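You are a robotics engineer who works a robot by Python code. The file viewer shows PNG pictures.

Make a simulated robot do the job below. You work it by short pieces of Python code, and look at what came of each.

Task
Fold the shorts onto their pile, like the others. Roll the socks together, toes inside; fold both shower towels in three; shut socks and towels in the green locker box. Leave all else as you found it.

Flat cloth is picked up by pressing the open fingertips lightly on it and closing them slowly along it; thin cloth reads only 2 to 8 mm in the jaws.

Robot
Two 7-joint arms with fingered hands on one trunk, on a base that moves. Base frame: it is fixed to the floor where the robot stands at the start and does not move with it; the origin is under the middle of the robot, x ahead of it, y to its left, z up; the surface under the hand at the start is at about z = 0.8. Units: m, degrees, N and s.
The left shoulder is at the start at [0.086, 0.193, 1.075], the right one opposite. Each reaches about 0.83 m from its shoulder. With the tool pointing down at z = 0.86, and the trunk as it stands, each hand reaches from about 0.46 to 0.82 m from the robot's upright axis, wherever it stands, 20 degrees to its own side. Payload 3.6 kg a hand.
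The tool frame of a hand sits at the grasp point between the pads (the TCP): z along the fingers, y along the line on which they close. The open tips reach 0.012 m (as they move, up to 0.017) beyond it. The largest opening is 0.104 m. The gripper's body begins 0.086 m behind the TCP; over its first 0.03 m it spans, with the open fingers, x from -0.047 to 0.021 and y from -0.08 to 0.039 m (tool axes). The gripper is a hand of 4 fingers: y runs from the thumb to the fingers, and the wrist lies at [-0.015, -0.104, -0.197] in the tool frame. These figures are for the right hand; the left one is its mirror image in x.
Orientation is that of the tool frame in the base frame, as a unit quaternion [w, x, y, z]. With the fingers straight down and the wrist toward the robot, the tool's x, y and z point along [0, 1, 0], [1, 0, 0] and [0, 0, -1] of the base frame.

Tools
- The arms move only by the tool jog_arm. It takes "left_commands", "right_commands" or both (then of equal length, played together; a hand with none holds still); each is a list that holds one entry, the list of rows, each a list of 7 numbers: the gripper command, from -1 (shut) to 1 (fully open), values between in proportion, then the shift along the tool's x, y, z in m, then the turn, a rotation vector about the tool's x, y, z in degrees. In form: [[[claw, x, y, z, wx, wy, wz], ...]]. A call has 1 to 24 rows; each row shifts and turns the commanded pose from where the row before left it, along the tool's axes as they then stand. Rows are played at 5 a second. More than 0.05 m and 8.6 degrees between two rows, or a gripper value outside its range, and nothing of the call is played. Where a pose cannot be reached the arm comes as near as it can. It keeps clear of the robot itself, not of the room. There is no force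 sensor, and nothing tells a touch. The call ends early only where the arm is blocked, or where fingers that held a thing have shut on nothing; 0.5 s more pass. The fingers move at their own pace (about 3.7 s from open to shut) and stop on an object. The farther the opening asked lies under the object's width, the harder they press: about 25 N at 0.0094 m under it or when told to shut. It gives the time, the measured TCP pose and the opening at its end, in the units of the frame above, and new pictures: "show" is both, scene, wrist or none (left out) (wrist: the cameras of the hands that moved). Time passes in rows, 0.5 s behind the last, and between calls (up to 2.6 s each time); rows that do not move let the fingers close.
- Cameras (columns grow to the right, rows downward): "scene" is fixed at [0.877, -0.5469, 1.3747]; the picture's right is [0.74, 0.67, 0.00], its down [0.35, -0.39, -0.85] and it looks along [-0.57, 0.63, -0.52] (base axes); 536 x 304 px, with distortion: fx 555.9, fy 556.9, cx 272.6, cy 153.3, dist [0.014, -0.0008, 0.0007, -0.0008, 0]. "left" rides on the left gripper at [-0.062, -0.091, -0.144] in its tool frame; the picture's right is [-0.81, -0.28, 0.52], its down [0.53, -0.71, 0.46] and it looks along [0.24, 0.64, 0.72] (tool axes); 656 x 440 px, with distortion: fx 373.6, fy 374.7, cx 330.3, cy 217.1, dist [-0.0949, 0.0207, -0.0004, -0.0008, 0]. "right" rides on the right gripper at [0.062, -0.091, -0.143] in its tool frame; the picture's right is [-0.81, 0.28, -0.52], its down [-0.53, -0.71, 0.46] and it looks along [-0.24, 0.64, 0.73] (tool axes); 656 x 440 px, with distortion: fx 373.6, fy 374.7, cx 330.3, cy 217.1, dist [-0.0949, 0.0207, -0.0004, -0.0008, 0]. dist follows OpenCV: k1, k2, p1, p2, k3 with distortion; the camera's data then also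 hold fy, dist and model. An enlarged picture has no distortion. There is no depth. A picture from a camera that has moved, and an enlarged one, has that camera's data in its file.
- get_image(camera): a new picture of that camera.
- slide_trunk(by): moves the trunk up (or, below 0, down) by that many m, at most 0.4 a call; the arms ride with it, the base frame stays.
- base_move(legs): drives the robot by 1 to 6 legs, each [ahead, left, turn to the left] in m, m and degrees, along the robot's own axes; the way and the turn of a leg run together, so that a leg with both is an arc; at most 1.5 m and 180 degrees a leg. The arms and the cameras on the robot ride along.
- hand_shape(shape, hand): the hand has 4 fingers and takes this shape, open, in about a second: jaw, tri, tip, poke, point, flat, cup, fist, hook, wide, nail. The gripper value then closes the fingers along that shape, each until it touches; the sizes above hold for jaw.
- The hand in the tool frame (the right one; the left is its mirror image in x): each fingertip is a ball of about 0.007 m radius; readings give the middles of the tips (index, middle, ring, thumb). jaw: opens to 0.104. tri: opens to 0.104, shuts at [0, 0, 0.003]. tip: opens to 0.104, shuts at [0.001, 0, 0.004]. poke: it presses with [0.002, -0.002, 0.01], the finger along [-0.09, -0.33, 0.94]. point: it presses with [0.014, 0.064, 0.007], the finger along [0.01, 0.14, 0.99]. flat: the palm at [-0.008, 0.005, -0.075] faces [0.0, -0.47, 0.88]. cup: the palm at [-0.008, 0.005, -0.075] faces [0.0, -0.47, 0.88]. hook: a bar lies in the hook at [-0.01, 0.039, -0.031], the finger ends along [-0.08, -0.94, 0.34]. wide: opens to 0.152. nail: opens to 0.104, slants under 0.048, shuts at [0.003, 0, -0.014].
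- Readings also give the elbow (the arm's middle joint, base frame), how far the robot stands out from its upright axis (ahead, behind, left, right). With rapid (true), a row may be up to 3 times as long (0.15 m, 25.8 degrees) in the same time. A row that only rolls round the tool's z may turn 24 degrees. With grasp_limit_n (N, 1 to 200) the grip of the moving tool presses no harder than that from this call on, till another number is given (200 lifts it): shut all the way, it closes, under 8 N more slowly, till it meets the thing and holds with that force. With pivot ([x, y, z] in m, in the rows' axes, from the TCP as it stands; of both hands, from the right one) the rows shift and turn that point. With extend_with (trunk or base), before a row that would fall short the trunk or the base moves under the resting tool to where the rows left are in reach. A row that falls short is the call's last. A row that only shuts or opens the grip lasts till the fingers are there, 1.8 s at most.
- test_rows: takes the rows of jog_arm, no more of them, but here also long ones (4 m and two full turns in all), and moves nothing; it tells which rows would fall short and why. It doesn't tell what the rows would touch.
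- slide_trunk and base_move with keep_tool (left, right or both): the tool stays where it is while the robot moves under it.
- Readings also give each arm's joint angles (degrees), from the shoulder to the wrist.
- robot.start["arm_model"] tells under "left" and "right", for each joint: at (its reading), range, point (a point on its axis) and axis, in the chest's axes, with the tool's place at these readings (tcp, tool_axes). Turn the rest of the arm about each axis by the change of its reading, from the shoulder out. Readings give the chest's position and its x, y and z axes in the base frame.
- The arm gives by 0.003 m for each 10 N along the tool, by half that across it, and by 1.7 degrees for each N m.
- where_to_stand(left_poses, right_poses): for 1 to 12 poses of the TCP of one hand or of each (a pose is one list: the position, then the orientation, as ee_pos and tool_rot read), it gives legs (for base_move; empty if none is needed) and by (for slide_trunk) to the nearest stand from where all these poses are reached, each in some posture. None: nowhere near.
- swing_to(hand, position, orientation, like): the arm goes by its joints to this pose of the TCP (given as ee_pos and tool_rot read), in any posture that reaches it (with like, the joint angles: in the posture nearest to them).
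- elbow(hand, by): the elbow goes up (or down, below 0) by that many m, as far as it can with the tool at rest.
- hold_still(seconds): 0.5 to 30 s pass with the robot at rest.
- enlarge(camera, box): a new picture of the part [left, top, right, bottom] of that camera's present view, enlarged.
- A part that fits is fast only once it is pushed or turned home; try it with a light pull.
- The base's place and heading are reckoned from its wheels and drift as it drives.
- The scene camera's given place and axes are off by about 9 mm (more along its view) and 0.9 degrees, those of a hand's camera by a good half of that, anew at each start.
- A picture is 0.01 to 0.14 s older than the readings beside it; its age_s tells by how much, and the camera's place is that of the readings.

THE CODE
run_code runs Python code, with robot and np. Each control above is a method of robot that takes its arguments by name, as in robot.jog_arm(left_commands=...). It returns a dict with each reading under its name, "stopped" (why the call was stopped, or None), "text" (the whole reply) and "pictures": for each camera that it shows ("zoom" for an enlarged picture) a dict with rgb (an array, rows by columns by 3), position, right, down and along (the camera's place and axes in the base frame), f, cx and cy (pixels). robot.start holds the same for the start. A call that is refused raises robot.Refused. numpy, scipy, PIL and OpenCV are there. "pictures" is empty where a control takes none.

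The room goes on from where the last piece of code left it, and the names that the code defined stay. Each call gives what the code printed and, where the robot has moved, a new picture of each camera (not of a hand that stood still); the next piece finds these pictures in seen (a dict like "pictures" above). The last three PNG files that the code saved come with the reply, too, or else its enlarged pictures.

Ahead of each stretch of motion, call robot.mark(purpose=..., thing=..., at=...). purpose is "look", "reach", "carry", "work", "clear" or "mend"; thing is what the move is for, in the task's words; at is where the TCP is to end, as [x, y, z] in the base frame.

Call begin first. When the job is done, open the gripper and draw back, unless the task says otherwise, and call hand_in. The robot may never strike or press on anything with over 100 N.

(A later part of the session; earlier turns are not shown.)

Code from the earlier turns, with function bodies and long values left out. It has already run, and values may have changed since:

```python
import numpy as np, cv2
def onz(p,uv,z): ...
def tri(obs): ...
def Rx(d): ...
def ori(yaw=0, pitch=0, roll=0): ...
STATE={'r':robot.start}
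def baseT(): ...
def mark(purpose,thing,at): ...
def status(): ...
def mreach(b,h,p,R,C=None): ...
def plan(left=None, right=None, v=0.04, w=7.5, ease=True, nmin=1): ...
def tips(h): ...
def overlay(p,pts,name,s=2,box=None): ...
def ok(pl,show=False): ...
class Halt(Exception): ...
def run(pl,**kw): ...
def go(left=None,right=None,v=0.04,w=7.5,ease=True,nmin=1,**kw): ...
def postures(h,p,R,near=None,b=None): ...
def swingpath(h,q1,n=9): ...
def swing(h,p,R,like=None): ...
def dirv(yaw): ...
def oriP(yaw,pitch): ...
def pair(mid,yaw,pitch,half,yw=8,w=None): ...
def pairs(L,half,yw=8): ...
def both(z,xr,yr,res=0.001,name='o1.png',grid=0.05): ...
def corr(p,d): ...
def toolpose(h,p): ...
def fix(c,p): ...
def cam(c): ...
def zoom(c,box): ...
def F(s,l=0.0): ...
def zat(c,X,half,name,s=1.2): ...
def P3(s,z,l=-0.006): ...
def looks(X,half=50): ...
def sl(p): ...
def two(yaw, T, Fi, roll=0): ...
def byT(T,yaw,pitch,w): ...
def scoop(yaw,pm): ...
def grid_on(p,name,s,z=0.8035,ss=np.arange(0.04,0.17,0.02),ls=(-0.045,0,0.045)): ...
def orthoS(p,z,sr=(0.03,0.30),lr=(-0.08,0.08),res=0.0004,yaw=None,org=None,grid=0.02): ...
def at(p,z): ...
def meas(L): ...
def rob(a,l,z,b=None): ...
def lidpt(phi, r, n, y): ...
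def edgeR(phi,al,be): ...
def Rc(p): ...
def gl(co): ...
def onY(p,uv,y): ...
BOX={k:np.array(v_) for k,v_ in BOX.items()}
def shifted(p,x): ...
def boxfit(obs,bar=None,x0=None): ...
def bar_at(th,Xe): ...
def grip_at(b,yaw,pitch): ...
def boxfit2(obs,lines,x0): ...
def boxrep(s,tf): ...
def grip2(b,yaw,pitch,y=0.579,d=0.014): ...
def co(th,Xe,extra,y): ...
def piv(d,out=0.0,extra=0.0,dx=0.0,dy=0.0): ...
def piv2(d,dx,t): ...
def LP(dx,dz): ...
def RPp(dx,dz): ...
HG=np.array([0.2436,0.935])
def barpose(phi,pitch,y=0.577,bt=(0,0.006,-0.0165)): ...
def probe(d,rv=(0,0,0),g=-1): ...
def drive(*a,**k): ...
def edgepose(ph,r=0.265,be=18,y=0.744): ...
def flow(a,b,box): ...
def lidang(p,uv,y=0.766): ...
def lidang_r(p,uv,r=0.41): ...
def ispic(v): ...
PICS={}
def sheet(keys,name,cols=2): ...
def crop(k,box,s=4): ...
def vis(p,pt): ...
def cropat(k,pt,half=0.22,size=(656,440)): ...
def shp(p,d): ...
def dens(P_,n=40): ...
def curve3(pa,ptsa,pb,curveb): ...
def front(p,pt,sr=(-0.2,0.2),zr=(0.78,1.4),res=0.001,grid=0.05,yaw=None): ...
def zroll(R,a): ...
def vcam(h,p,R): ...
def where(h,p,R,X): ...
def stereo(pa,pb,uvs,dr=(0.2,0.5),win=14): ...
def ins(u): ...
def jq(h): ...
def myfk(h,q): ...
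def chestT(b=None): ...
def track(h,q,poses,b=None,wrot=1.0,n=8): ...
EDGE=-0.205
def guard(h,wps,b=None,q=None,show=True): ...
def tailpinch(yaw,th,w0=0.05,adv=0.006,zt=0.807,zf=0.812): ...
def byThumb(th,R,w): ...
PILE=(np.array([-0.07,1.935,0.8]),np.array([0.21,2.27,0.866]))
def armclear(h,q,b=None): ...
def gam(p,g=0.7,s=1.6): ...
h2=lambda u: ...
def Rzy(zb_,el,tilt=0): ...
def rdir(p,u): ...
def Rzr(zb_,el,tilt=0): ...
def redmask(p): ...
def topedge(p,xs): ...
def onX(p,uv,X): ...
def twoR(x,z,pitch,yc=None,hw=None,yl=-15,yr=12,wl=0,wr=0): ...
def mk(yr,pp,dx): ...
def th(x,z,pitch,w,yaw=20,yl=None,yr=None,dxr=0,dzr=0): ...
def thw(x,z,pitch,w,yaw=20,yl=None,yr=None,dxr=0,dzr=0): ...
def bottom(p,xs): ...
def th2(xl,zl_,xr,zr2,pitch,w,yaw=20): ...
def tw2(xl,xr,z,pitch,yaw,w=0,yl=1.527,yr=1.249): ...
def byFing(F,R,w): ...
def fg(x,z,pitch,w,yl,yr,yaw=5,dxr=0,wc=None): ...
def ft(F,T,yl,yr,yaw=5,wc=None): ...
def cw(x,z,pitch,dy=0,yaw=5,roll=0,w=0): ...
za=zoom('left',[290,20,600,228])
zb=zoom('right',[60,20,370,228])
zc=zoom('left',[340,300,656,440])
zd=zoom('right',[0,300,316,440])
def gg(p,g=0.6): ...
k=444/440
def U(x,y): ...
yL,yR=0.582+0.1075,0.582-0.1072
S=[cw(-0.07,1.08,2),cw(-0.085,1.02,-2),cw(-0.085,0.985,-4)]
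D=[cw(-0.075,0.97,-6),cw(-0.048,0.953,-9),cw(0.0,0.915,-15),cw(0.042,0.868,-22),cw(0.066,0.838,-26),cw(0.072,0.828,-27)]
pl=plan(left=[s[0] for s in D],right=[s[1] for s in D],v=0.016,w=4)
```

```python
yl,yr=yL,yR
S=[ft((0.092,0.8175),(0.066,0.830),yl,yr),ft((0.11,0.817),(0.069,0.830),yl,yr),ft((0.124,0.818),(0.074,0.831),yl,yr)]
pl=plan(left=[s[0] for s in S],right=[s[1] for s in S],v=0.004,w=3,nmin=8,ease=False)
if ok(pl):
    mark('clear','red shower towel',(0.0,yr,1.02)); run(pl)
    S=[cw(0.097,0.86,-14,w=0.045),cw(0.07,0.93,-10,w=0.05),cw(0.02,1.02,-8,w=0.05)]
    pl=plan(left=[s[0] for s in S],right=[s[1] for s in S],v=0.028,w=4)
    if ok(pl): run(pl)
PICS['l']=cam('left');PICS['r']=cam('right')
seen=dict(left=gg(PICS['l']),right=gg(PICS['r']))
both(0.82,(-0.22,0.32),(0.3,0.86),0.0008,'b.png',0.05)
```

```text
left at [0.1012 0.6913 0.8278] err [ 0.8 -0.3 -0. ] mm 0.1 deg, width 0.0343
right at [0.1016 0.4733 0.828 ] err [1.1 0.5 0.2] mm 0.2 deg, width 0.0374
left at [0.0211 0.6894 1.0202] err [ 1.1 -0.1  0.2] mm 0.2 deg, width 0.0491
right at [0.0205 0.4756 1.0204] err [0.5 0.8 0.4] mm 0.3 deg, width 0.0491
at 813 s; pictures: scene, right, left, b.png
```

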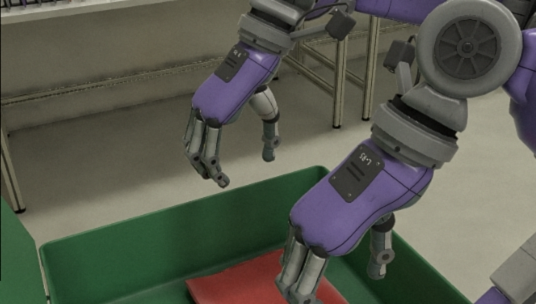

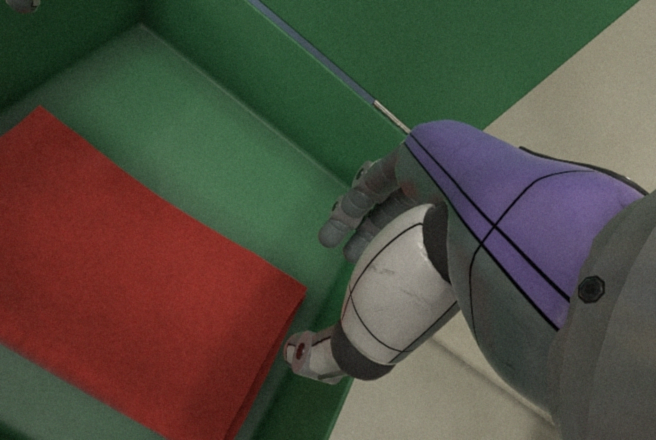

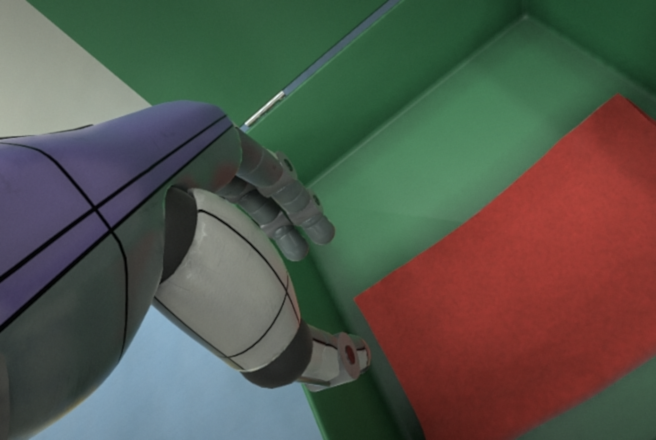

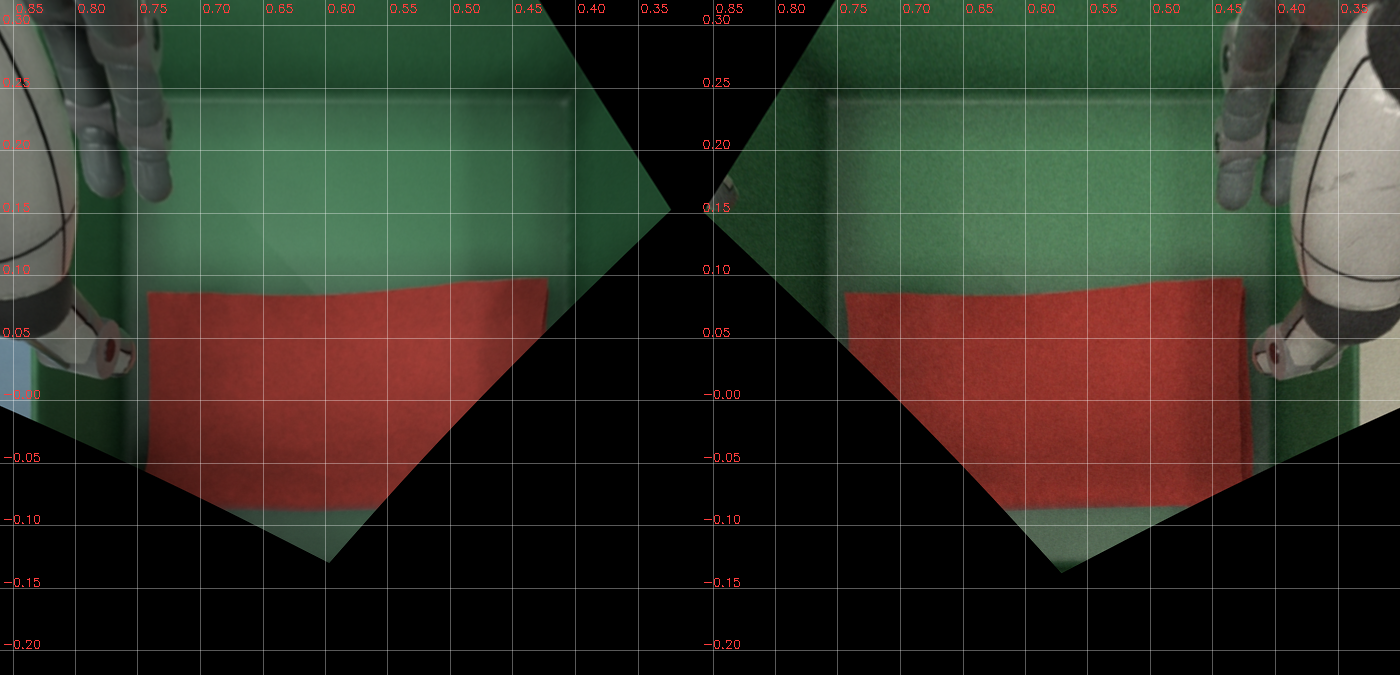

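```python
print(EDGE,PILE)
r=robot.get_image(camera='scene')
print([k for k in STATE.keys()] if isinstance(STATE,dict) else type(STATE))
for k in STATE:
    if 'stand' in k or 'ext' in k or 'out' in k: print(k,STATE[k])
for bx in (-0.46,-0.445):
    b=np.array([bx,1.73,0.])
    yl,yr=1.73+0.107,1.73-0.107
    W=[fg(0.24,0.95,-8,0.05,yl,yr),fg(0.30,0.85,-14,0.055,yl,yr),ft((0.295,0.808),(0.235,0.821),yl,yr),ft((0.257,0.8075),(0.235,0.8205),yl,yr)]
    for i,h in enumerate(('left','right')):
        guard(h,[w[i] for w in W],b); print([int(mreach(b,h,w[i][0],w[i][1])) for w in W])
```

```text
-0.205 (array([-0.07 ,  1.935,  0.8  ]), array([0.21 , 2.27 , 0.866]))
['r']
left clear [0.267, 0.211, 0.174, 0.3] margin [35, 28, 36, 0] last q [134. -23. -73.   2. 107. -70. -71.] [-0.105  1.775  1.132]
[36, 30, 37, -99]
right clear [0.296, 0.272, 0.232, 0.235] margin [38, 28, 36, 0] last q [120.  -6. -88.   2.  87. -80.   2.] [-0.068  1.597  1.059]
[36, 29, 35, -99]
left clear [0.264, 0.216, 0.178, 0.194] margin [35, 37, 40, 19] last q [121.   3. -92.  21.  89. -79.  12.] [-0.048  1.912  1.058]
[35, 38, 41, -99]
right clear [0.297, 0.272, 0.231, 0.235] margin [37, 37, 40, 0] last q [120.  -8. -88.   2.  87. -79.  -0.] [-0.057  1.61   1.058]
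[36, 37, 40, -99]
at 813 s; pictures: none, as the robot has not moved
```

```python
print(STATE['r']['text'][:1500])
for bx in (-0.445,-0.435):
    b=np.array([bx,1.73,0.])
    W=[fg(0.24,0.95,-8,0.05,yl,yr),fg(0.29,0.85,-14,0.055,yl,yr),ft((0.285,0.808),(0.228,0.821),yl,yr),ft((0.25,0.8075),(0.228,0.8205),yl,yr)]
    for i,h in enumerate(('left','right')):
        guard(h,[w[i] for w in W],b); print([int(mreach(b,h,w[i][0],w[i][1])) for w in W])
```

```text
time_s: 813.0
left_ee_pos: [0.6406, -0.2556, 1.0202]
left_tool_rot: [-0.069, 0.974, -0.215, 0.016]
left_grip_width: 0.0491
left_shape: jaw
left_fingertips: [[-0.0051, 0.0325, 0.0041], [0.0112, 0.0318, 0.0042], [0.0273, 0.0317, 0.0001], [-0.0004, -0.0331, 0.0026]]
left_joint angles: [141.7, 35.5, -89.1, 83.6, 83.1, -81.9, 44.1]
left_elbow: [0.938, -0.07, 1.16]
right_ee_pos: [0.4399, -0.1819, 1.0204]
right_tool_rot: [-0.069, 0.989, -0.131, 0.007]
right_grip_width: 0.0491
right_shape: jaw
right_fingertips: [[0.0071, 0.0325, 0.0041], [-0.0112, 0.032, 0.0041], [-0.0286, 0.0322, 0.0], [-0.0009, -0.0325, 0.0028]]
right_joint angles: [137.9, 27.8, -83.0, 81.2, 78.4, -86.1, 48.1]
right_elbow: [0.309, 0.1369, 1.15]
left joints allow a turn about the tool's z of: [90.0, -100.0]
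right joints allow a turn about the tool's z of: [90.0, -90.0]
trunk travel left (down, up): [-0.306, 0.23]
robot x, y, heading: [0.7281, 0.3713, -110.2]
stands out: [0.69, 0.28, 0.42, 0.38]
chest position: [0.7047, 0.3078, 1.0881]
chest axes: [[-0.286, -0.779, -0.558], [0.9387, -0.3447, 0.0], [-0.1923, -0.5238, 0.8299]]
left clear [0.264, 0.213, 0.174, 0.19] margin [35, 40, 42, 27] last q [121.   7. -92.  29.  89. -79.  17.] [-0.048  1.934  1.059]
[35, 41, 42, -99]
right clear [0.297, 0.272, 0.232, 0.257] margin [37, 40, 42, 0] last q [122. -16. -84.   2.  86. -78.  -9.] [-0.07   1.653  1.068]
[36, 40, 41, -99]
left clear [0.265, 0.219, 0.181, 0.196] margin [34, 43, 44, 0] last q [120.  -7. -91.   2.  90. -79.   1.] [-0.046  1.855  1.057]
[34, 43, 45, 12]
right clear [0.296, 0.272, 0.233, 0.237] margin [36, 43, 44, 6] last q [120.  -3. -86.   8.  85. -79.   6.] [-0.041  1.583  1.058]
[35, 42, 43, -99]
at 813 s; pictures: none, as the robot has not moved
```

```python
mark('reach','white shower towel',(0.185,1.62,1.02))
r=drive((-0.437,1.715,0))
status()
PICS['l']=cam('left');PICS['r']=cam('right')
seen=dict(left=PICS['l'],right=PICS['r'])
both(0.818,(0.0,0.4),(1.45,2.05),0.0009,'b.png',0.05)
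```

```text
legs [[0.159, 1.158, 0.2]] base [-0.4627  1.7096  2.    ]
t 823.4 base [-0.4627  1.7096  2.    ] chest [-0.3949  1.7065  1.0882] trunk [-0.307, 0.229]
left [0.1513 1.8594 1.0203] z [-0.1406  0.009  -0.99  ] y [ 0.9889 -0.0478 -0.1408] w 0.0491 q [141.7, 35.4, -89.1, 83.5, 83.2, -81.9, 44.1] elb [-0.1324  2.0653  1.16  ]
right [0.1588 1.6459 1.0204] z [-0.1381 -0.023  -0.9901] y [ 0.9826  0.122  -0.1399] w 0.0491 q [137.9, 27.8, -83.0, 81.2, 78.4, -86.1, 48.1] elb [-0.0874  1.4038  1.15  ]
at 823 s; pictures: scene, right, left, b.png
```

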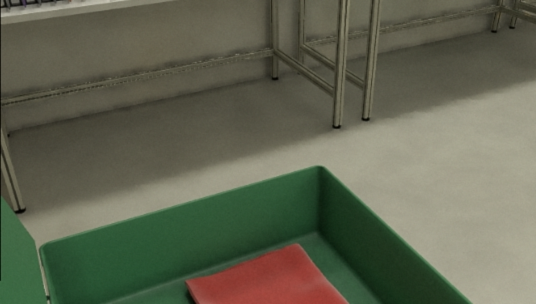

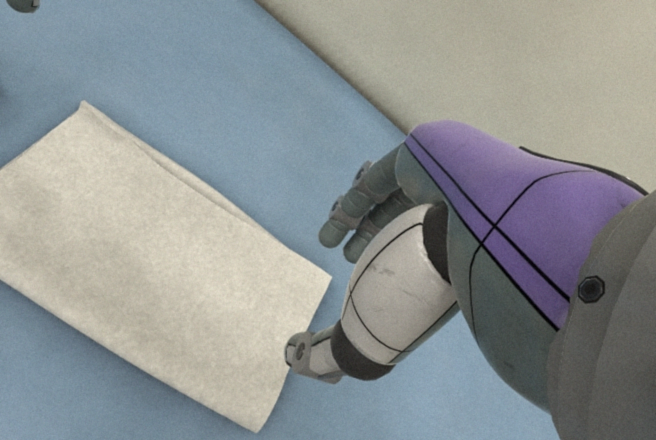

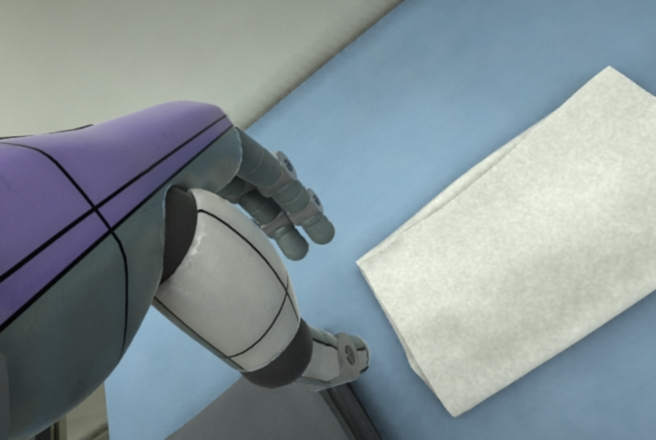

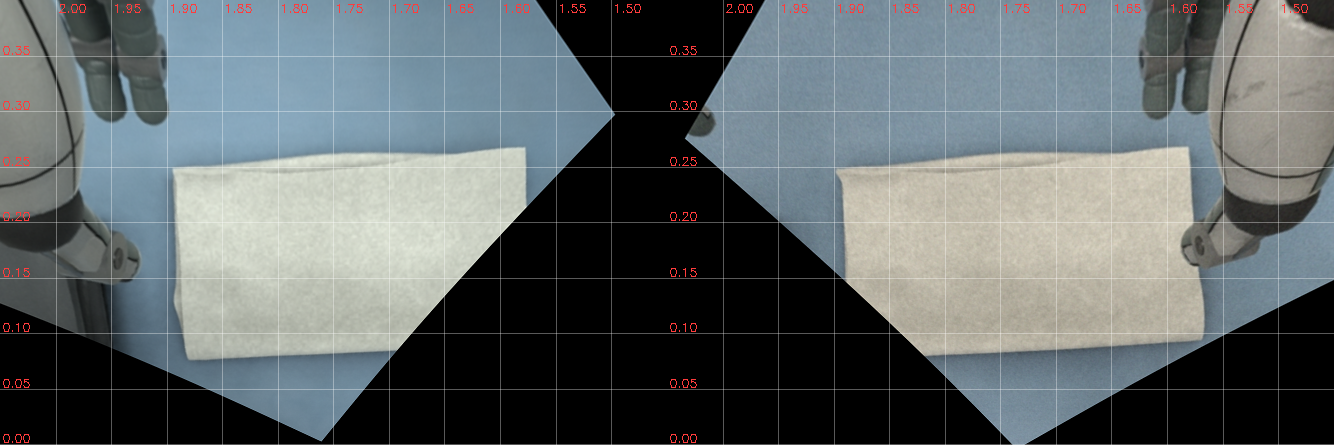

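```python
print(r.get('stopped') if isinstance(r,dict) else r)
print(STATE['r']['text'][:300]); print(STATE['r'].get('stopped'))
for u in [(357,262),(400,228),(450,186),(520,135),(570,98),(610,66)]: print('far',np.round(onz(PICS['l'],u,0.818),3))
for u in [(83,101),(150,145),(220,195),(280,243),(331,277)]: print('far',np.round(onz(PICS['r'],u,0.818),3))
print('near',np.round(onz(PICS['l'],(455,416),0.812),3),np.round(onz(PICS['r'],(257,432),0.812),3))
za=zoom('left',[340,50,640,280]); zb=zoom('right',[60,80,360,300]); sheet([za,zb],'a.png')
```

```text
None
time_s: 823.4
left_ee_pos: [1.6955, -0.7781, 1.0203]
left_tool_rot: [-0.069, 0.978, -0.197, 0.015]
left_grip_width: 0.0491
left_shape: jaw
left_fingertips: [[-0.0051, 0.0325, 0.0041], [0.0112, 0.0318, 0.0042], [0.0273, 0.0317, 0.0001], [-0.0004, -0.0331, 0.0026]]
left_joint angles: [141.7, 35.4, -89
None
far [0.247 1.893 0.818]
far [0.252 1.835 0.818]
far [0.259 1.769 0.818]
far [0.261 1.685 0.818]
far [0.263 1.626 0.818]
far [0.266 1.578 0.818]
far [0.247 1.897 0.818]
far [0.256 1.82  0.818]
far [0.261 1.733 0.818]
far [0.261 1.651 0.818]
far [0.267 1.582 0.818]
near [0.077 1.881 0.812] [0.096 1.567 0.812]
at 823 s; pictures: a.png
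```

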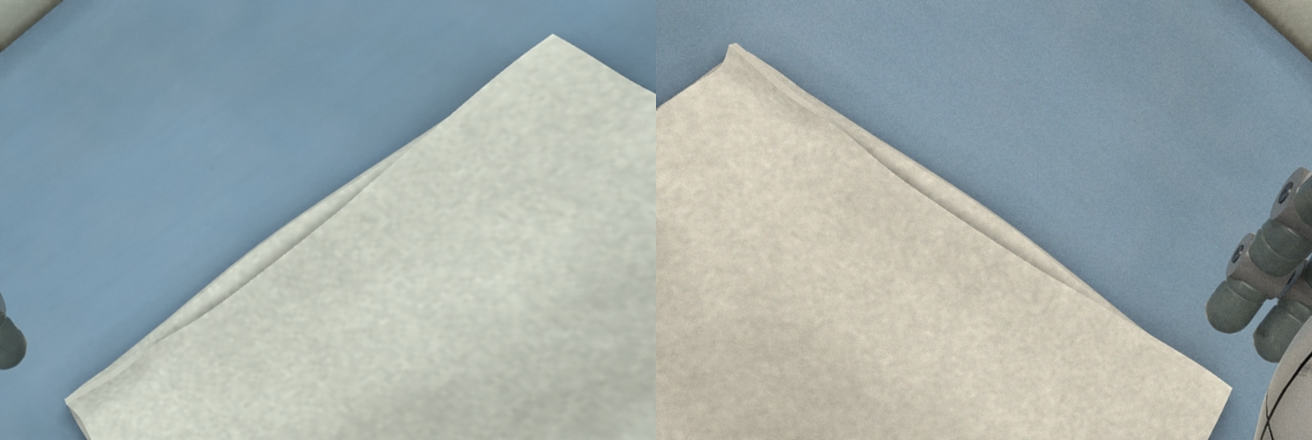

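```python
def ft2(F,T,yl,yr,dxr,yaw=(-2,8),wc=None):
    d=np.hypot(F[0]-T[0],F[1]-T[1]); p=np.degrees(np.arctan2(F[1]-T[1],F[0]-T[0]))+1.0; w=max(d-0.015,0)
    a=byFing([F[0],yl,F[1]],ori(yaw[0],p),w); b=byFing([F[0]+dxr,yr,F[1]],ori(yaw[1],p),w)
    if wc is not None: a=(a[0],a[1],wc); b=(b[0],b[1],wc)
    return a,b
yl,yr=1.842,1.629; dx=0.009
SA=[ft2((0.262,0.90),(0.198,0.912),yl,yr,dx),ft2((0.272,0.832),(0.209,0.845),yl,yr,dx),ft2((0.271,0.808),(0.209,0.8205),yl,yr,dx)]
SB=[ft2((0.255,0.8077),(0.209,0.8202),yl,yr,dx),ft2((0.243,0.8077),(0.209,0.820),yl,yr,dx),ft2((0.233,0.808),(0.209,0.8195),yl,yr,dx)]
for i,h in enumerate(('left','right')): guard(h,[s[i] for s in SA+SB])
pl=plan(left=[s[0] for s in SA+SB],right=[s[1] for s in SA+SB],v=0.02,w=3); print(ok(pl,True))
print(SB[-1])
```

```text
left clear [0.242, 0.195, 0.176, 0.179, 0.184, 0.192] margin [40, 42, 42, 41, 37, 23] last q [121.   6. -92.  25.  87. -74.  16.] [-0.072  1.914  1.058]
right clear [0.285, 0.255, 0.226, 0.235, 0.236, 0.242] margin [43, 41, 41, 39, 35, 15] last q [120.   1. -85.  17.  82. -75.  10.] [-0.061  1.55   1.056]
left 20 rows, margins [29, 31, 33, 35, 37, 38, 40, 42, 44, 43, 42, 42, 42, 41, 41, 39, 38, 35, 28, 23]
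right 20 rows, margins [29, 32, 34, 36, 37, 38, 41, 43, 42, 41, 40, 40, 40, 39, 39, 37, 35, 33, 24, 14]
True
((array([0.223 , 1.8423, 0.817 ]), array([[ 0.0349,  0.9087, -0.4161],
       [ 0.9994, -0.0317,  0.0145],
       [ 0.    , -0.4163, -0.9092]]), np.float64(0.011612966764342529)), (array([0.2321, 1.6276, 0.817 ]), array([[-0.1392,  0.9004, -0.4123],
       [ 0.9903,  0.1265, -0.0579],
       [ 0.    , -0.4163, -0.9092]]), np.float64(0.011612966764342529)))
at 823 s; pictures: scene
```

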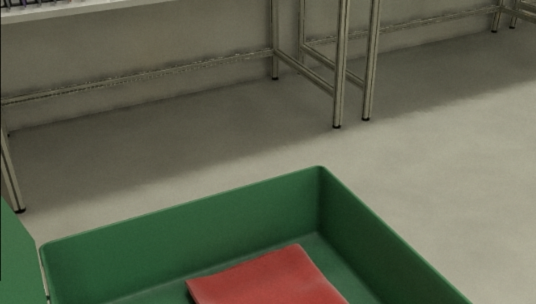

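```python
pl=plan(left=[s[0] for s in SA],right=[s[1] for s in SA],v=0.022,w=3)
mark('reach','white shower towel',SB[-1][1][0]); run(pl,grasp_limit_n=15)
print(tips('left'),tips('right'))
pl=plan(left=[s[0] for s in SB],right=[s[1] for s in SB],v=0.003,w=2,nmin=8,ease=False)
run(pl,grasp_limit_n=15)
print(tips('left'),tips('right'))
zl=zoom('left',[240,180,460,380]); zr_=zoom('right',[200,180,420,380])
sheet([zl,zr_],'a.png')
```

```text
left at [0.2416 1.8431 0.818 ] err [0.5 0.  0.4] mm 0.2 deg, width 0.0484
right at [0.2506 1.6252 0.8174] err [ 0.2  0.4 -0.2] mm 0.3 deg, width 0.0488
[[0.2715 1.8363 0.8079]
 [0.2718 1.852  0.8087]
 [0.2737 1.8692 0.8121]
 [0.2086 1.8439 0.8215]] [[0.279  1.6357 0.8079]
 [0.282  1.6187 0.8073]
 [0.286  1.6015 0.8115]
 [0.2188 1.6201 0.8201]]
left at [0.2232 1.842  0.8166] err [ 0.2 -0.3 -0.4] mm 0.1 deg, width 0.0144
right at [0.2318 1.6282 0.8164] err [-0.3  0.6 -0.6] mm 0.3 deg, width 0.0164
[[0.2316 1.8357 0.8094]
 [0.2325 1.8517 0.8091]
 [0.2327 1.8687 0.8115]
 [0.2172 1.8411 0.8197]] [[0.2417 1.6354 0.8085]
 [0.2439 1.6185 0.8077]
 [0.2457 1.6015 0.8106]
 [0.2257 1.6279 0.8187]]
at 829 s; pictures: scene, right, left, a.png
```

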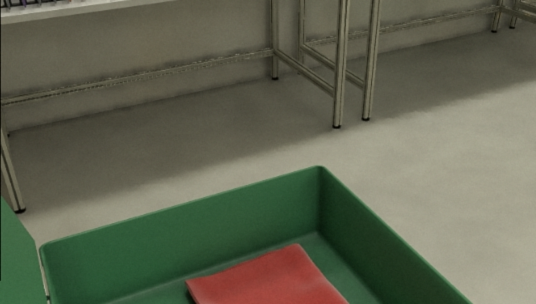

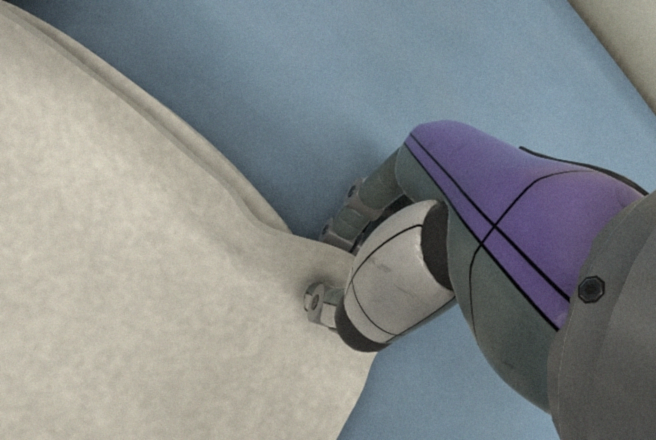

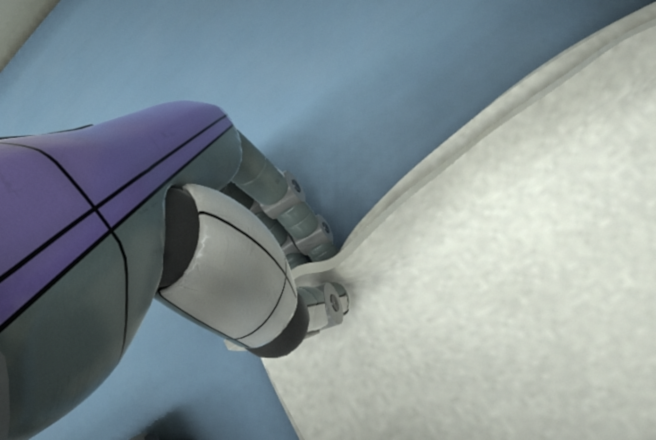

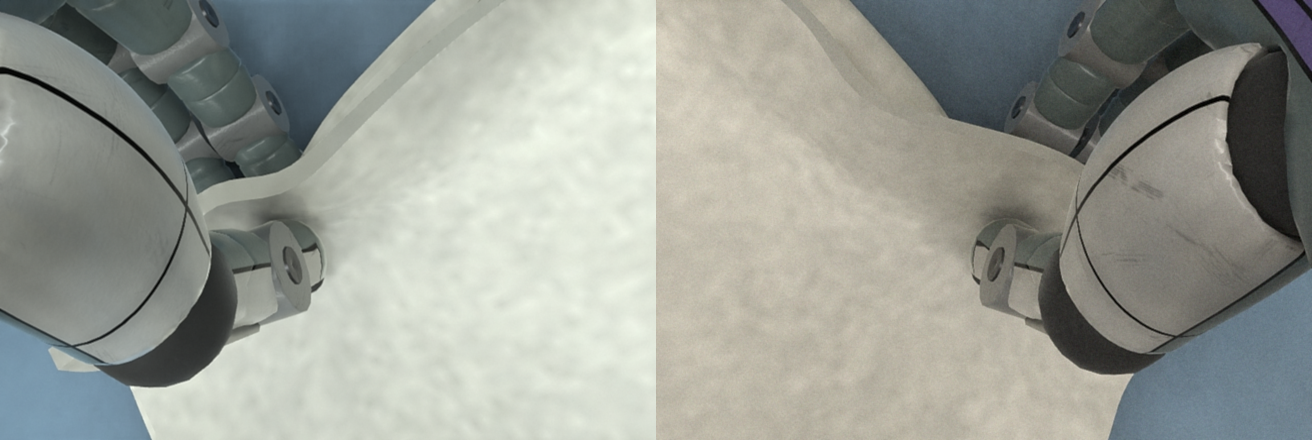

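```python
A=(SB[-1][0][0],SB[-1][0][1],0); B=(SB[-1][1][0],SB[-1][1][1],0)
pl=plan(left=[A],right=[B],nmin=4,ease=False)
run(pl,grasp_limit_n=15)
def cw2(x,z,pitch,dxr=0.009,yl=1.8423,yr=1.6276,yaw=(-2,8)): return (np.array([x,yl,z]),ori(yaw[0],pitch),0),(np.array([x+dxr,yr,z]),ori(yaw[1],pitch),0)
S=[cw2(0.213,0.855,-18),cw2(0.19,0.89,-12),cw2(0.155,0.93,-8)]
pl=plan(left=[s[0] for s in S],right=[s[1] for s in S],v=0.015,w=4)
if ok(pl):
    mark('carry','white shower towel',S[-1][1][0]); run(pl,grasp_limit_n=15)
```

```text
left at [0.2232 1.8425 0.8166] err [ 0.2  0.1 -0.4] mm 0.1 deg, width 0.0109
right at [0.232  1.628  0.8166] err [-0.1  0.4 -0.4] mm 0.2 deg, width 0.0113
left at [0.155  1.8426 0.9292] err [ 0.   0.3 -0.8] mm 0.3 deg, width 0.0097
right at [0.1641 1.6281 0.9287] err [ 0.1  0.5 -1.3] mm 0.2 deg, width 0.0105
at 832 s; pictures: scene, right, left
```

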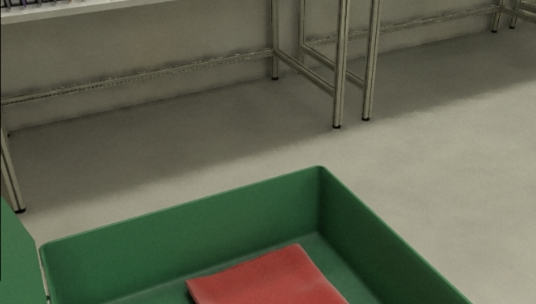

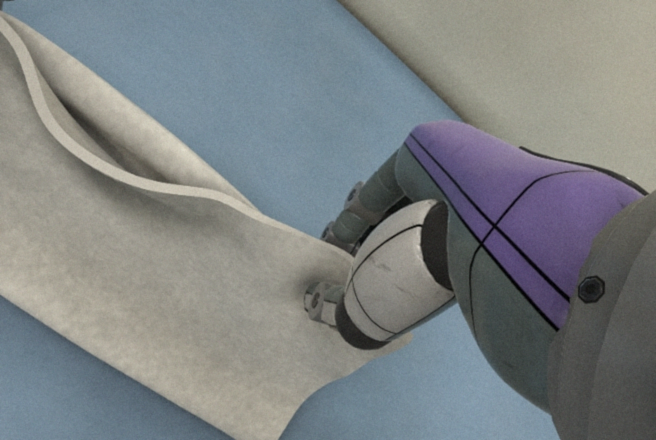

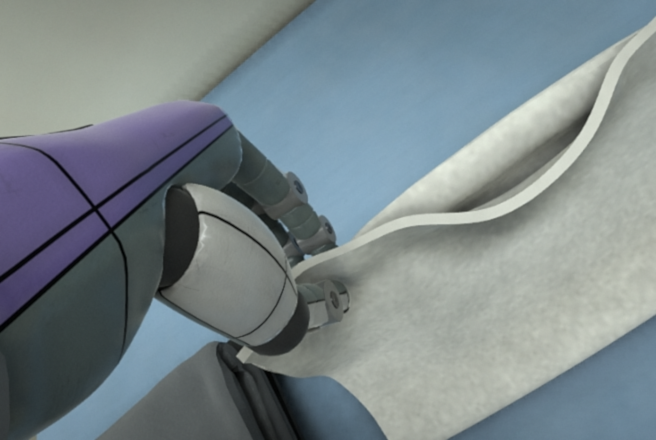

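```python
b=baseT(); print(b)
def relw(ah,z,pitch,hw=0.1105,off=0.0,b=None):
    b=baseT() if b is None else b; hd=b[2]
    c=np.array(b[:2])+ah*dirv(hd)+off*dirv(hd+90)
    return (np.r_[c+hw*dirv(hd+90),z],ori(hd-5,pitch),0),(np.r_[c-hw*dirv(hd+90),z],ori(hd+5,pitch),0)
S=[relw(0.582,0.98,-6,0.109,0.004),relw(0.558,1.05,-2,0.1105,0.004),relw(0.547,1.135,4,0.1105,0.004)]
print(S[0][0][0],S[0][1][0])
for i,h in enumerate(('left','right')): guard(h,[s[i] for s in S])
pl=plan(left=[s[0] for s in S],right=[s[1] for s in S],v=0.02,w=4)
if ok(pl):
    mark('carry','white shower towel',S[-1][1][0]); run(pl,grasp_limit_n=15)
```

```text
[-0.4627  1.7096  2.    ]
[0.115  1.8429 0.98  ] [0.1226 1.625  0.98  ]
left clear [0.286, 0.318, 0.329] margin [31, 24, 16] last q [154.  41. -83. 101.  84. -89.  55.] [-0.173  2.091  1.207]
right clear [0.302, 0.313, 0.322] margin [31, 26, 21] last q [149.  38. -76. 100.  80. -93.  57.] [-0.129  1.355  1.195]
left at [0.08   1.8434 1.1341] err [ 0.1  0.3 -0.9] mm 0.3 deg, width 0.009
right at [0.0878 1.6231 1.1343] err [ 0.1  0.8 -0.7] mm 0.4 deg, width 0.0105
at 836 s; pictures: scene, right, left
```

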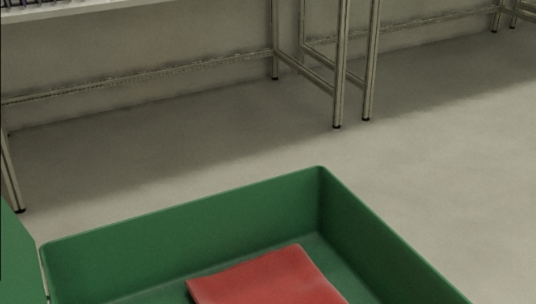

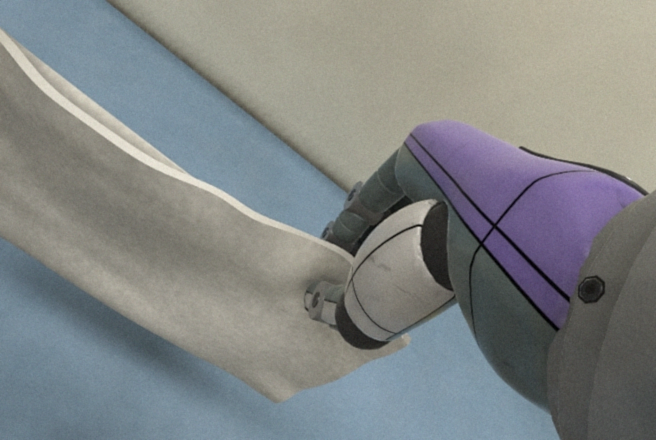

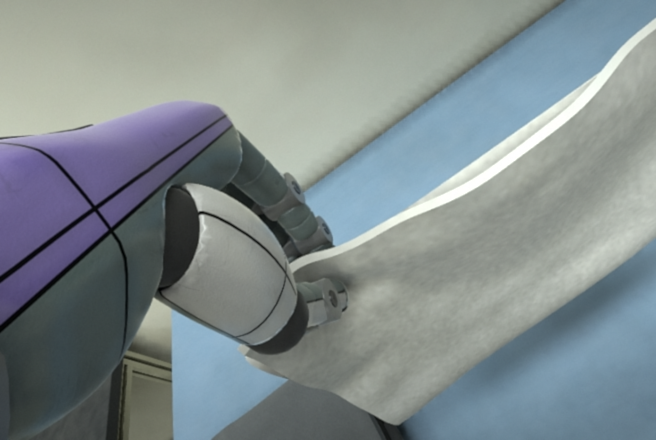

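```python
mark('carry','white shower towel',(-0.05,0.47,1.135))
r=drive((-0.598,0.578,0))
status()
```

```text
legs [[-0.155, -1.129, -2.0]] base [-0.5931  0.5852  0.4   ]
t 846.7 base [-0.5931  0.5852  0.4   ] chest [-0.5249  0.5867  1.0887] trunk [-0.307, 0.229]
left [-0.0469  0.7114  1.1339] z [ 0.0658 -0.0092 -0.9978] y [ 0.9948 -0.0779  0.0663] w 0.009 q [153.4, 41.4, -82.1, 100.8, 83.6, -89.1, 55.0] elb [-0.2931  0.966   1.206 ]
right [-0.0448  0.4906  1.1341] z [ 0.0676  0.0093 -0.9977] y [0.9927 0.0999 0.0682] w 0.0105 q [148.8, 37.6, -75.9, 100.0, 80.0, -93.2, 56.4] elb [-0.2691  0.2277  1.195 ]
at 847 s; pictures: scene, right, left
```

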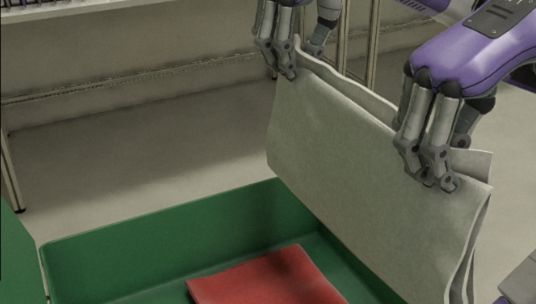

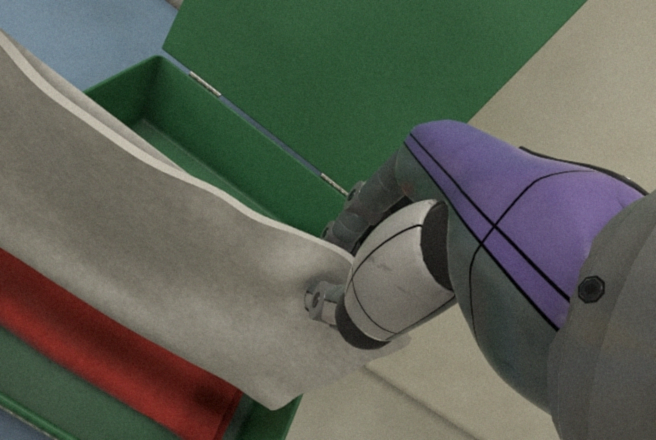

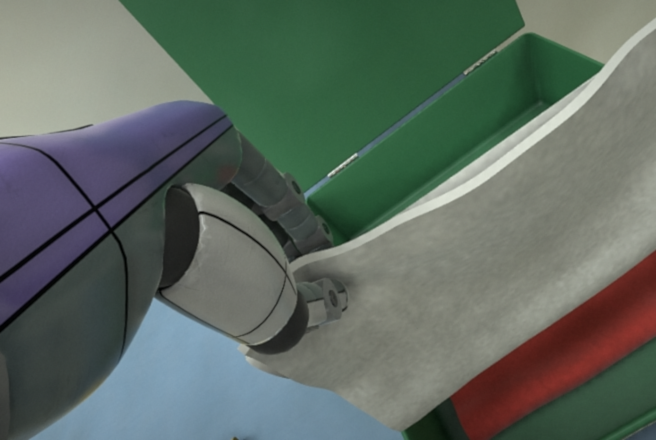

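```python
PICS['l']=cam('left');PICS['r']=cam('right');PICS['s']=cam('scene')
seen=dict(left=gg(PICS['l']),right=gg(PICS['r']))
both(0.933,(-0.22,0.32),(0.3,0.86),0.0008,'b.png',0.05)
for u in [(453,397),(550,325),(654,252)]: print('silh',np.round(onz(PICS['l'],u,0.97),3))
print('bottom corners',np.round(onz(PICS['l'],(398,431),0.97),3),np.round(onz(PICS['r'],(272,410),0.97),3))
print('red near',np.round(onz(PICS['l'],(520,437),0.812),3),np.round(onz(PICS['l'],(654,340),0.812),3),np.round(onz(PICS['r'],(2,322),0.812),3),np.round(onz(PICS['r'],(180,438),0.812),3))
print('red sides',np.round(onz(PICS['l'],(460,420),0.82),3),np.round(onz(PICS['r'],(230,420),0.82),3))
print('top corners',np.round(onX(PICS['l'],(240,352),-0.05),3),np.round(onX(PICS['r'],(410,340),-0.05),3))
```

```text
silh [-0.076  0.714  0.97 ]
silh [-0.068  0.627  0.97 ]
silh [-0.065  0.54   0.97 ]
bottom corners [-0.078  0.764  0.97 ] [-0.058  0.434  0.97 ]
red near [-0.101  0.703  0.812] [-0.088  0.542  0.812] [-0.082  0.679  0.812] [-0.085  0.462  0.812]
red sides [-0.062  0.747  0.82 ] [-0.045  0.423  0.82 ]
top corners [-0.05   0.769  1.129] [-0.05   0.441  1.143]
at 848 s; pictures: b.png
```

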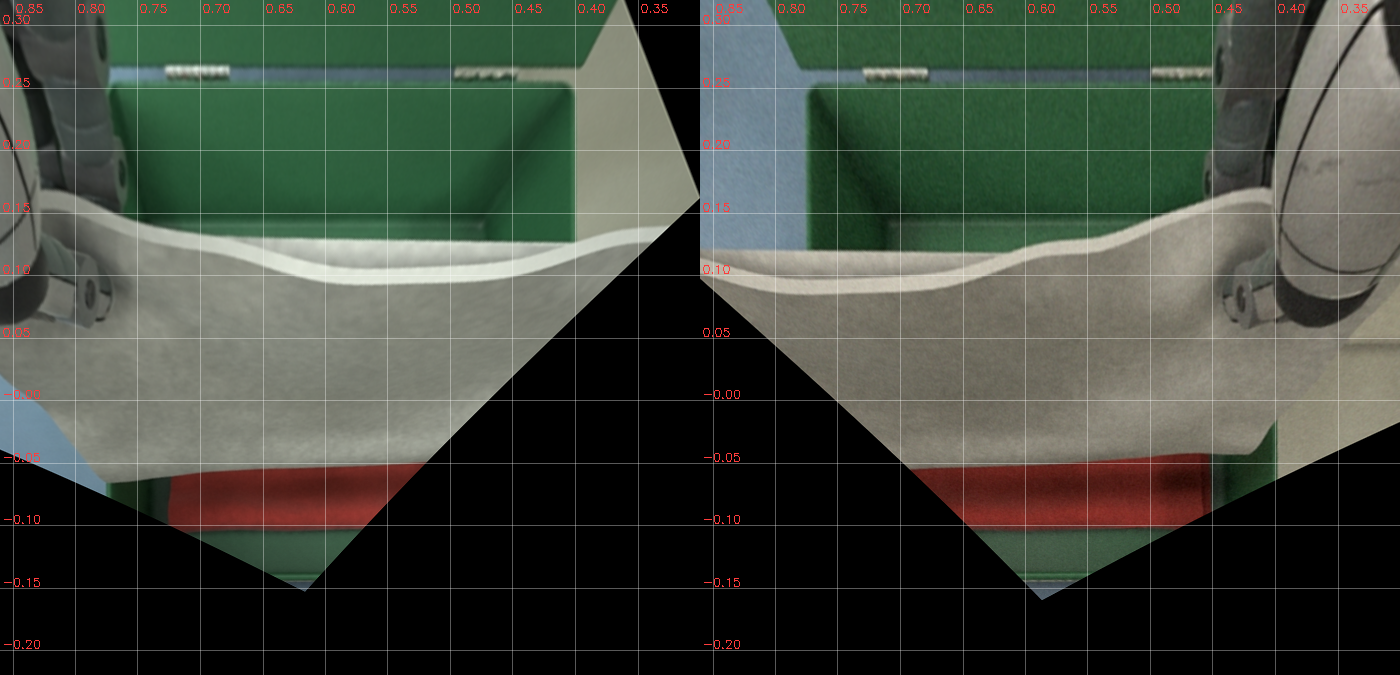

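```python
yL,yR=0.587+0.1105,0.587-0.1103
S=[cw(-0.06,1.08,2),cw(-0.069,1.03,-2),cw(-0.069,0.995,-4)]
D=[cw(-0.062,0.98,-6),cw(-0.04,0.964,-9),cw(0.003,0.93,-15),cw(0.042,0.886,-21),cw(0.065,0.856,-24),cw(0.071,0.846,-25)]
for i,h in enumerate(('left','right')): guard(h,[s[i] for s in S+D])
pl=plan(left=[s[0] for s in S],right=[s[1] for s in S],v=0.018,w=4)
if ok(pl):
    mark('carry','white shower towel',D[-1][1][0]); run(pl,grasp_limit_n=15)
```

```text
left clear [0.383, 0.369, 0.359, 0.352, 0.343, 0.325, 0.301, 0.275, 0.266] margin [21, 25, 28, 30, 32, 36, 37, 38, 38] last q [124.  15. -93.  46.  87. -77.  26.] [-0.201  0.835  1.078]
right clear [0.367, 0.354, 0.341, 0.332, 0.323, 0.308, 0.288, 0.272, 0.265] margin [24, 25, 27, 28, 30, 32, 34, 35, 36] last q [122.  17. -88.  48.  82. -79.  27.] [-0.199  0.334  1.069]
left at [-0.0688  0.6973  0.9949] err [ 0.2 -0.2 -0.1] mm 0.2 deg, width 0.009
right at [-0.0691  0.4767  0.9945] err [-0.1  0.  -0.5] mm 0.1 deg, width 0.0105
at 850 s; pictures: scene, right, left
```

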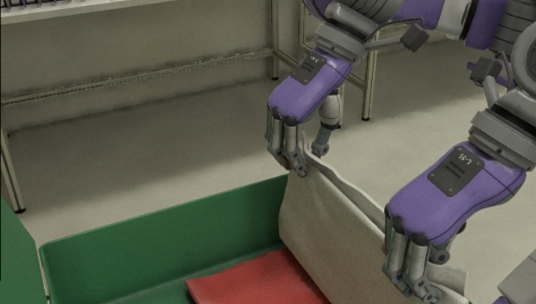

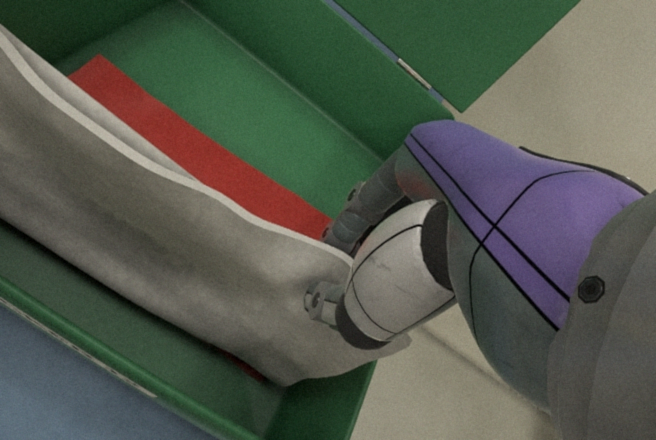

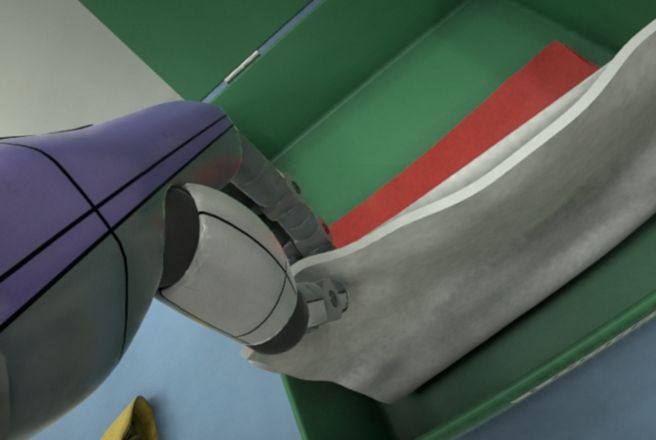

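```python
D=[cw(-0.057,0.988,-5),cw(-0.038,0.968,-9),cw(0.005,0.93,-15),cw(0.043,0.886,-21),cw(0.066,0.856,-24),cw(0.072,0.846,-25)]
pl=plan(left=[s[0] for s in D],right=[s[1] for s in D],v=0.015,w=4)
if ok(pl):
    mark('carry','white shower towel',D[-1][1][0]); run(pl,grasp_limit_n=15)
print(tips('left'),tips('right'))
```

```text
left at [0.0713 0.6978 0.846 ] err [-0.7  0.3  0. ] mm 0.2 deg, width 0.0086
right at [0.0717 0.4768 0.8463] err [-0.3  0.1  0.3] mm 0.2 deg, width 0.0074
[[0.0793 0.6926 0.8376]
 [0.0804 0.7074 0.8378]
 [0.0781 0.7244 0.8425]
 [0.065  0.6973 0.848 ]] [[0.079  0.4821 0.8387]
 [0.0797 0.4658 0.8401]
 [0.0792 0.4502 0.8431]
 [0.065  0.4774 0.8485]]
at 854 s; pictures: scene, right, left
```

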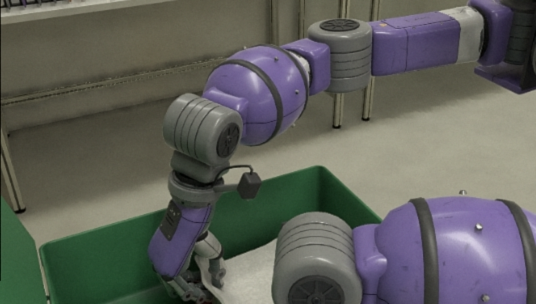

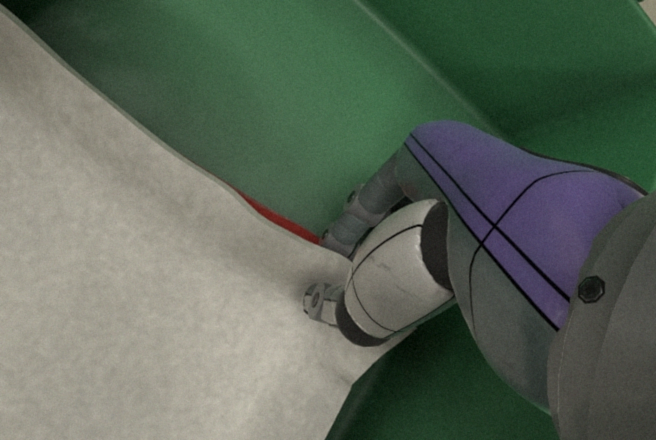

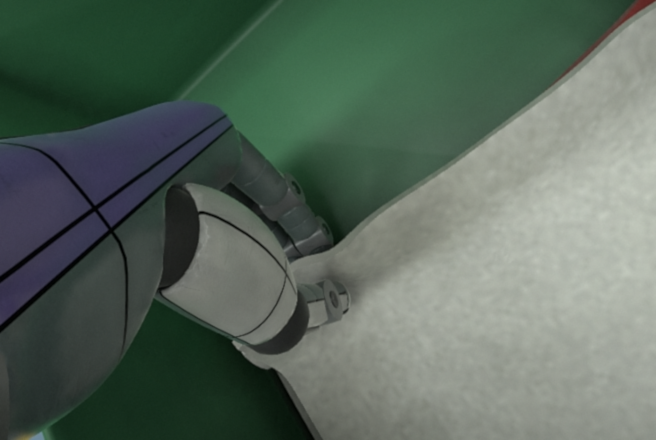

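```python
yl,yr=yL,yR
S=[ft((0.094,0.836),(0.066,0.848),yl,yr),ft((0.113,0.834),(0.069,0.847),yl,yr),ft((0.131,0.834),(0.073,0.848),yl,yr)]
pl=plan(left=[s[0] for s in S],right=[s[1] for s in S],v=0.004,w=3,nmin=9,ease=False)
if ok(pl):
    mark('clear','white shower towel',(0.02,yr,1.02)); run(pl)
    S=[cw(0.102,0.875,-13,w=0.05),cw(0.07,0.94,-10,w=0.055),cw(0.02,1.02,-8,w=0.06)]
    pl=plan(left=[s[0] for s in S],right=[s[1] for s in S],v=0.028,w=4)
    if ok(pl): run(pl)
PICS['l']=cam('left');PICS['r']=cam('right')
seen=dict(left=gg(PICS['l']),right=gg(PICS['r']))
both(0.84,(-0.22,0.32),(0.3,0.86),0.0008,'b.png',0.05)
```

```text
left at [0.1029 0.7002 0.8439] err [-0.4  0.3 -0.4] mm 0.3 deg, width 0.0441
right at [0.1034 0.4738 0.8447] err [ 0.  -0.4  0.4] mm 0.2 deg, width 0.0413
left at [0.0197 0.6979 1.0195] err [-0.3  0.4 -0.5] mm 0.1 deg, width 0.0589
right at [0.0199 0.4763 1.0203] err [-0.1 -0.4  0.3] mm 0.3 deg, width 0.0601
at 859 s; pictures: scene, right, left, b.png
```

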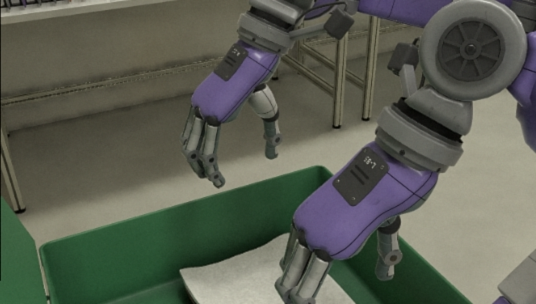

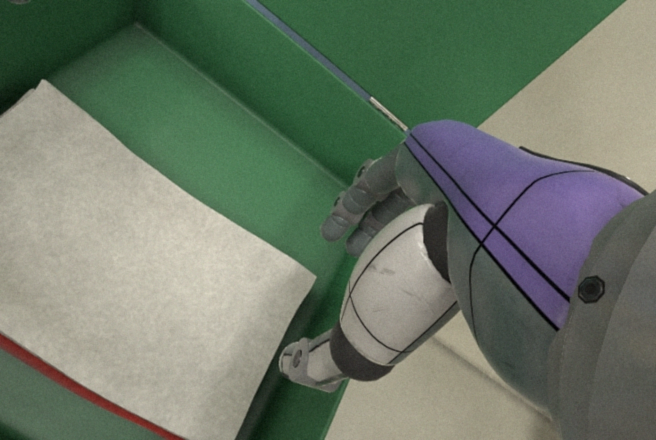

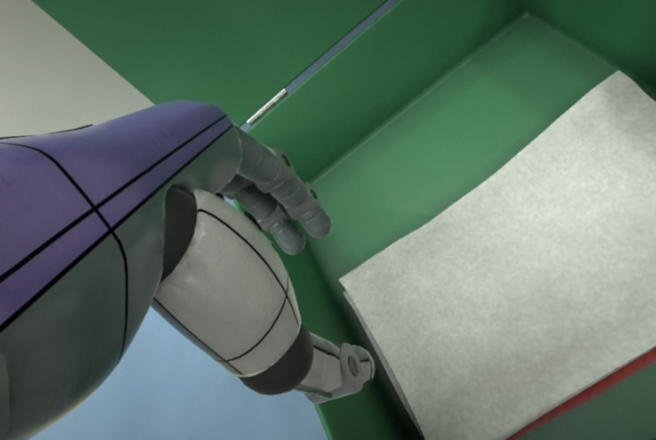

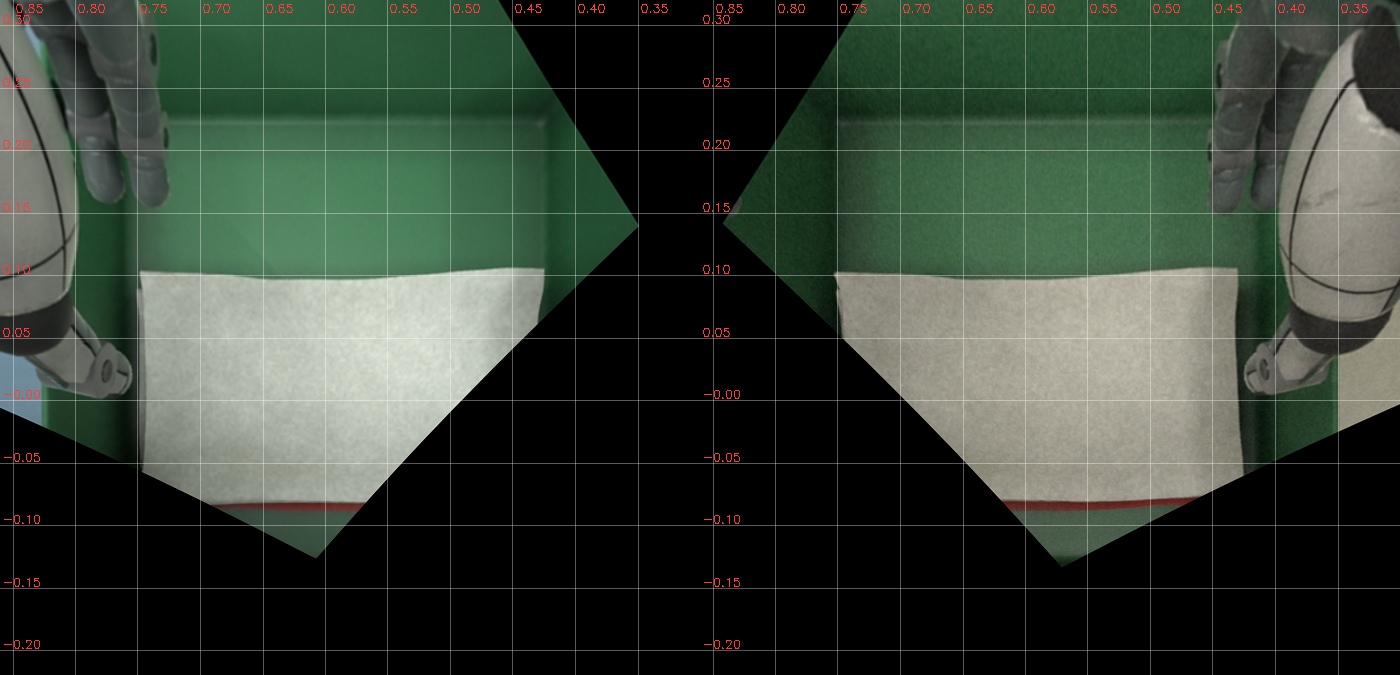

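```python
print(BOX)
for ph in (105,88,48): print(ph,lidpt(ph,0.265,0,0.744))
```

```text
{'FL': array([-0.165,  0.759,  0.942]), 'FR': array([-0.165,  0.382,  0.942]), 'BL': array([0.236, 0.759, 0.942]), 'BR': array([0.236, 0.382, 0.942]), 'fL': array([-0.1274,  0.6254,  0.942 ]), 'fR': array([-0.1278,  0.515 ,  0.942 ]), 'bar': array([-0.127,  0.579,  0.978])}
105 [0.3122 0.744  1.191 ]
88 [0.2344 0.744  1.1998]
48 [0.0663 0.744  1.1319]
at 859 s; pictures: none, as the robot has not moved
```

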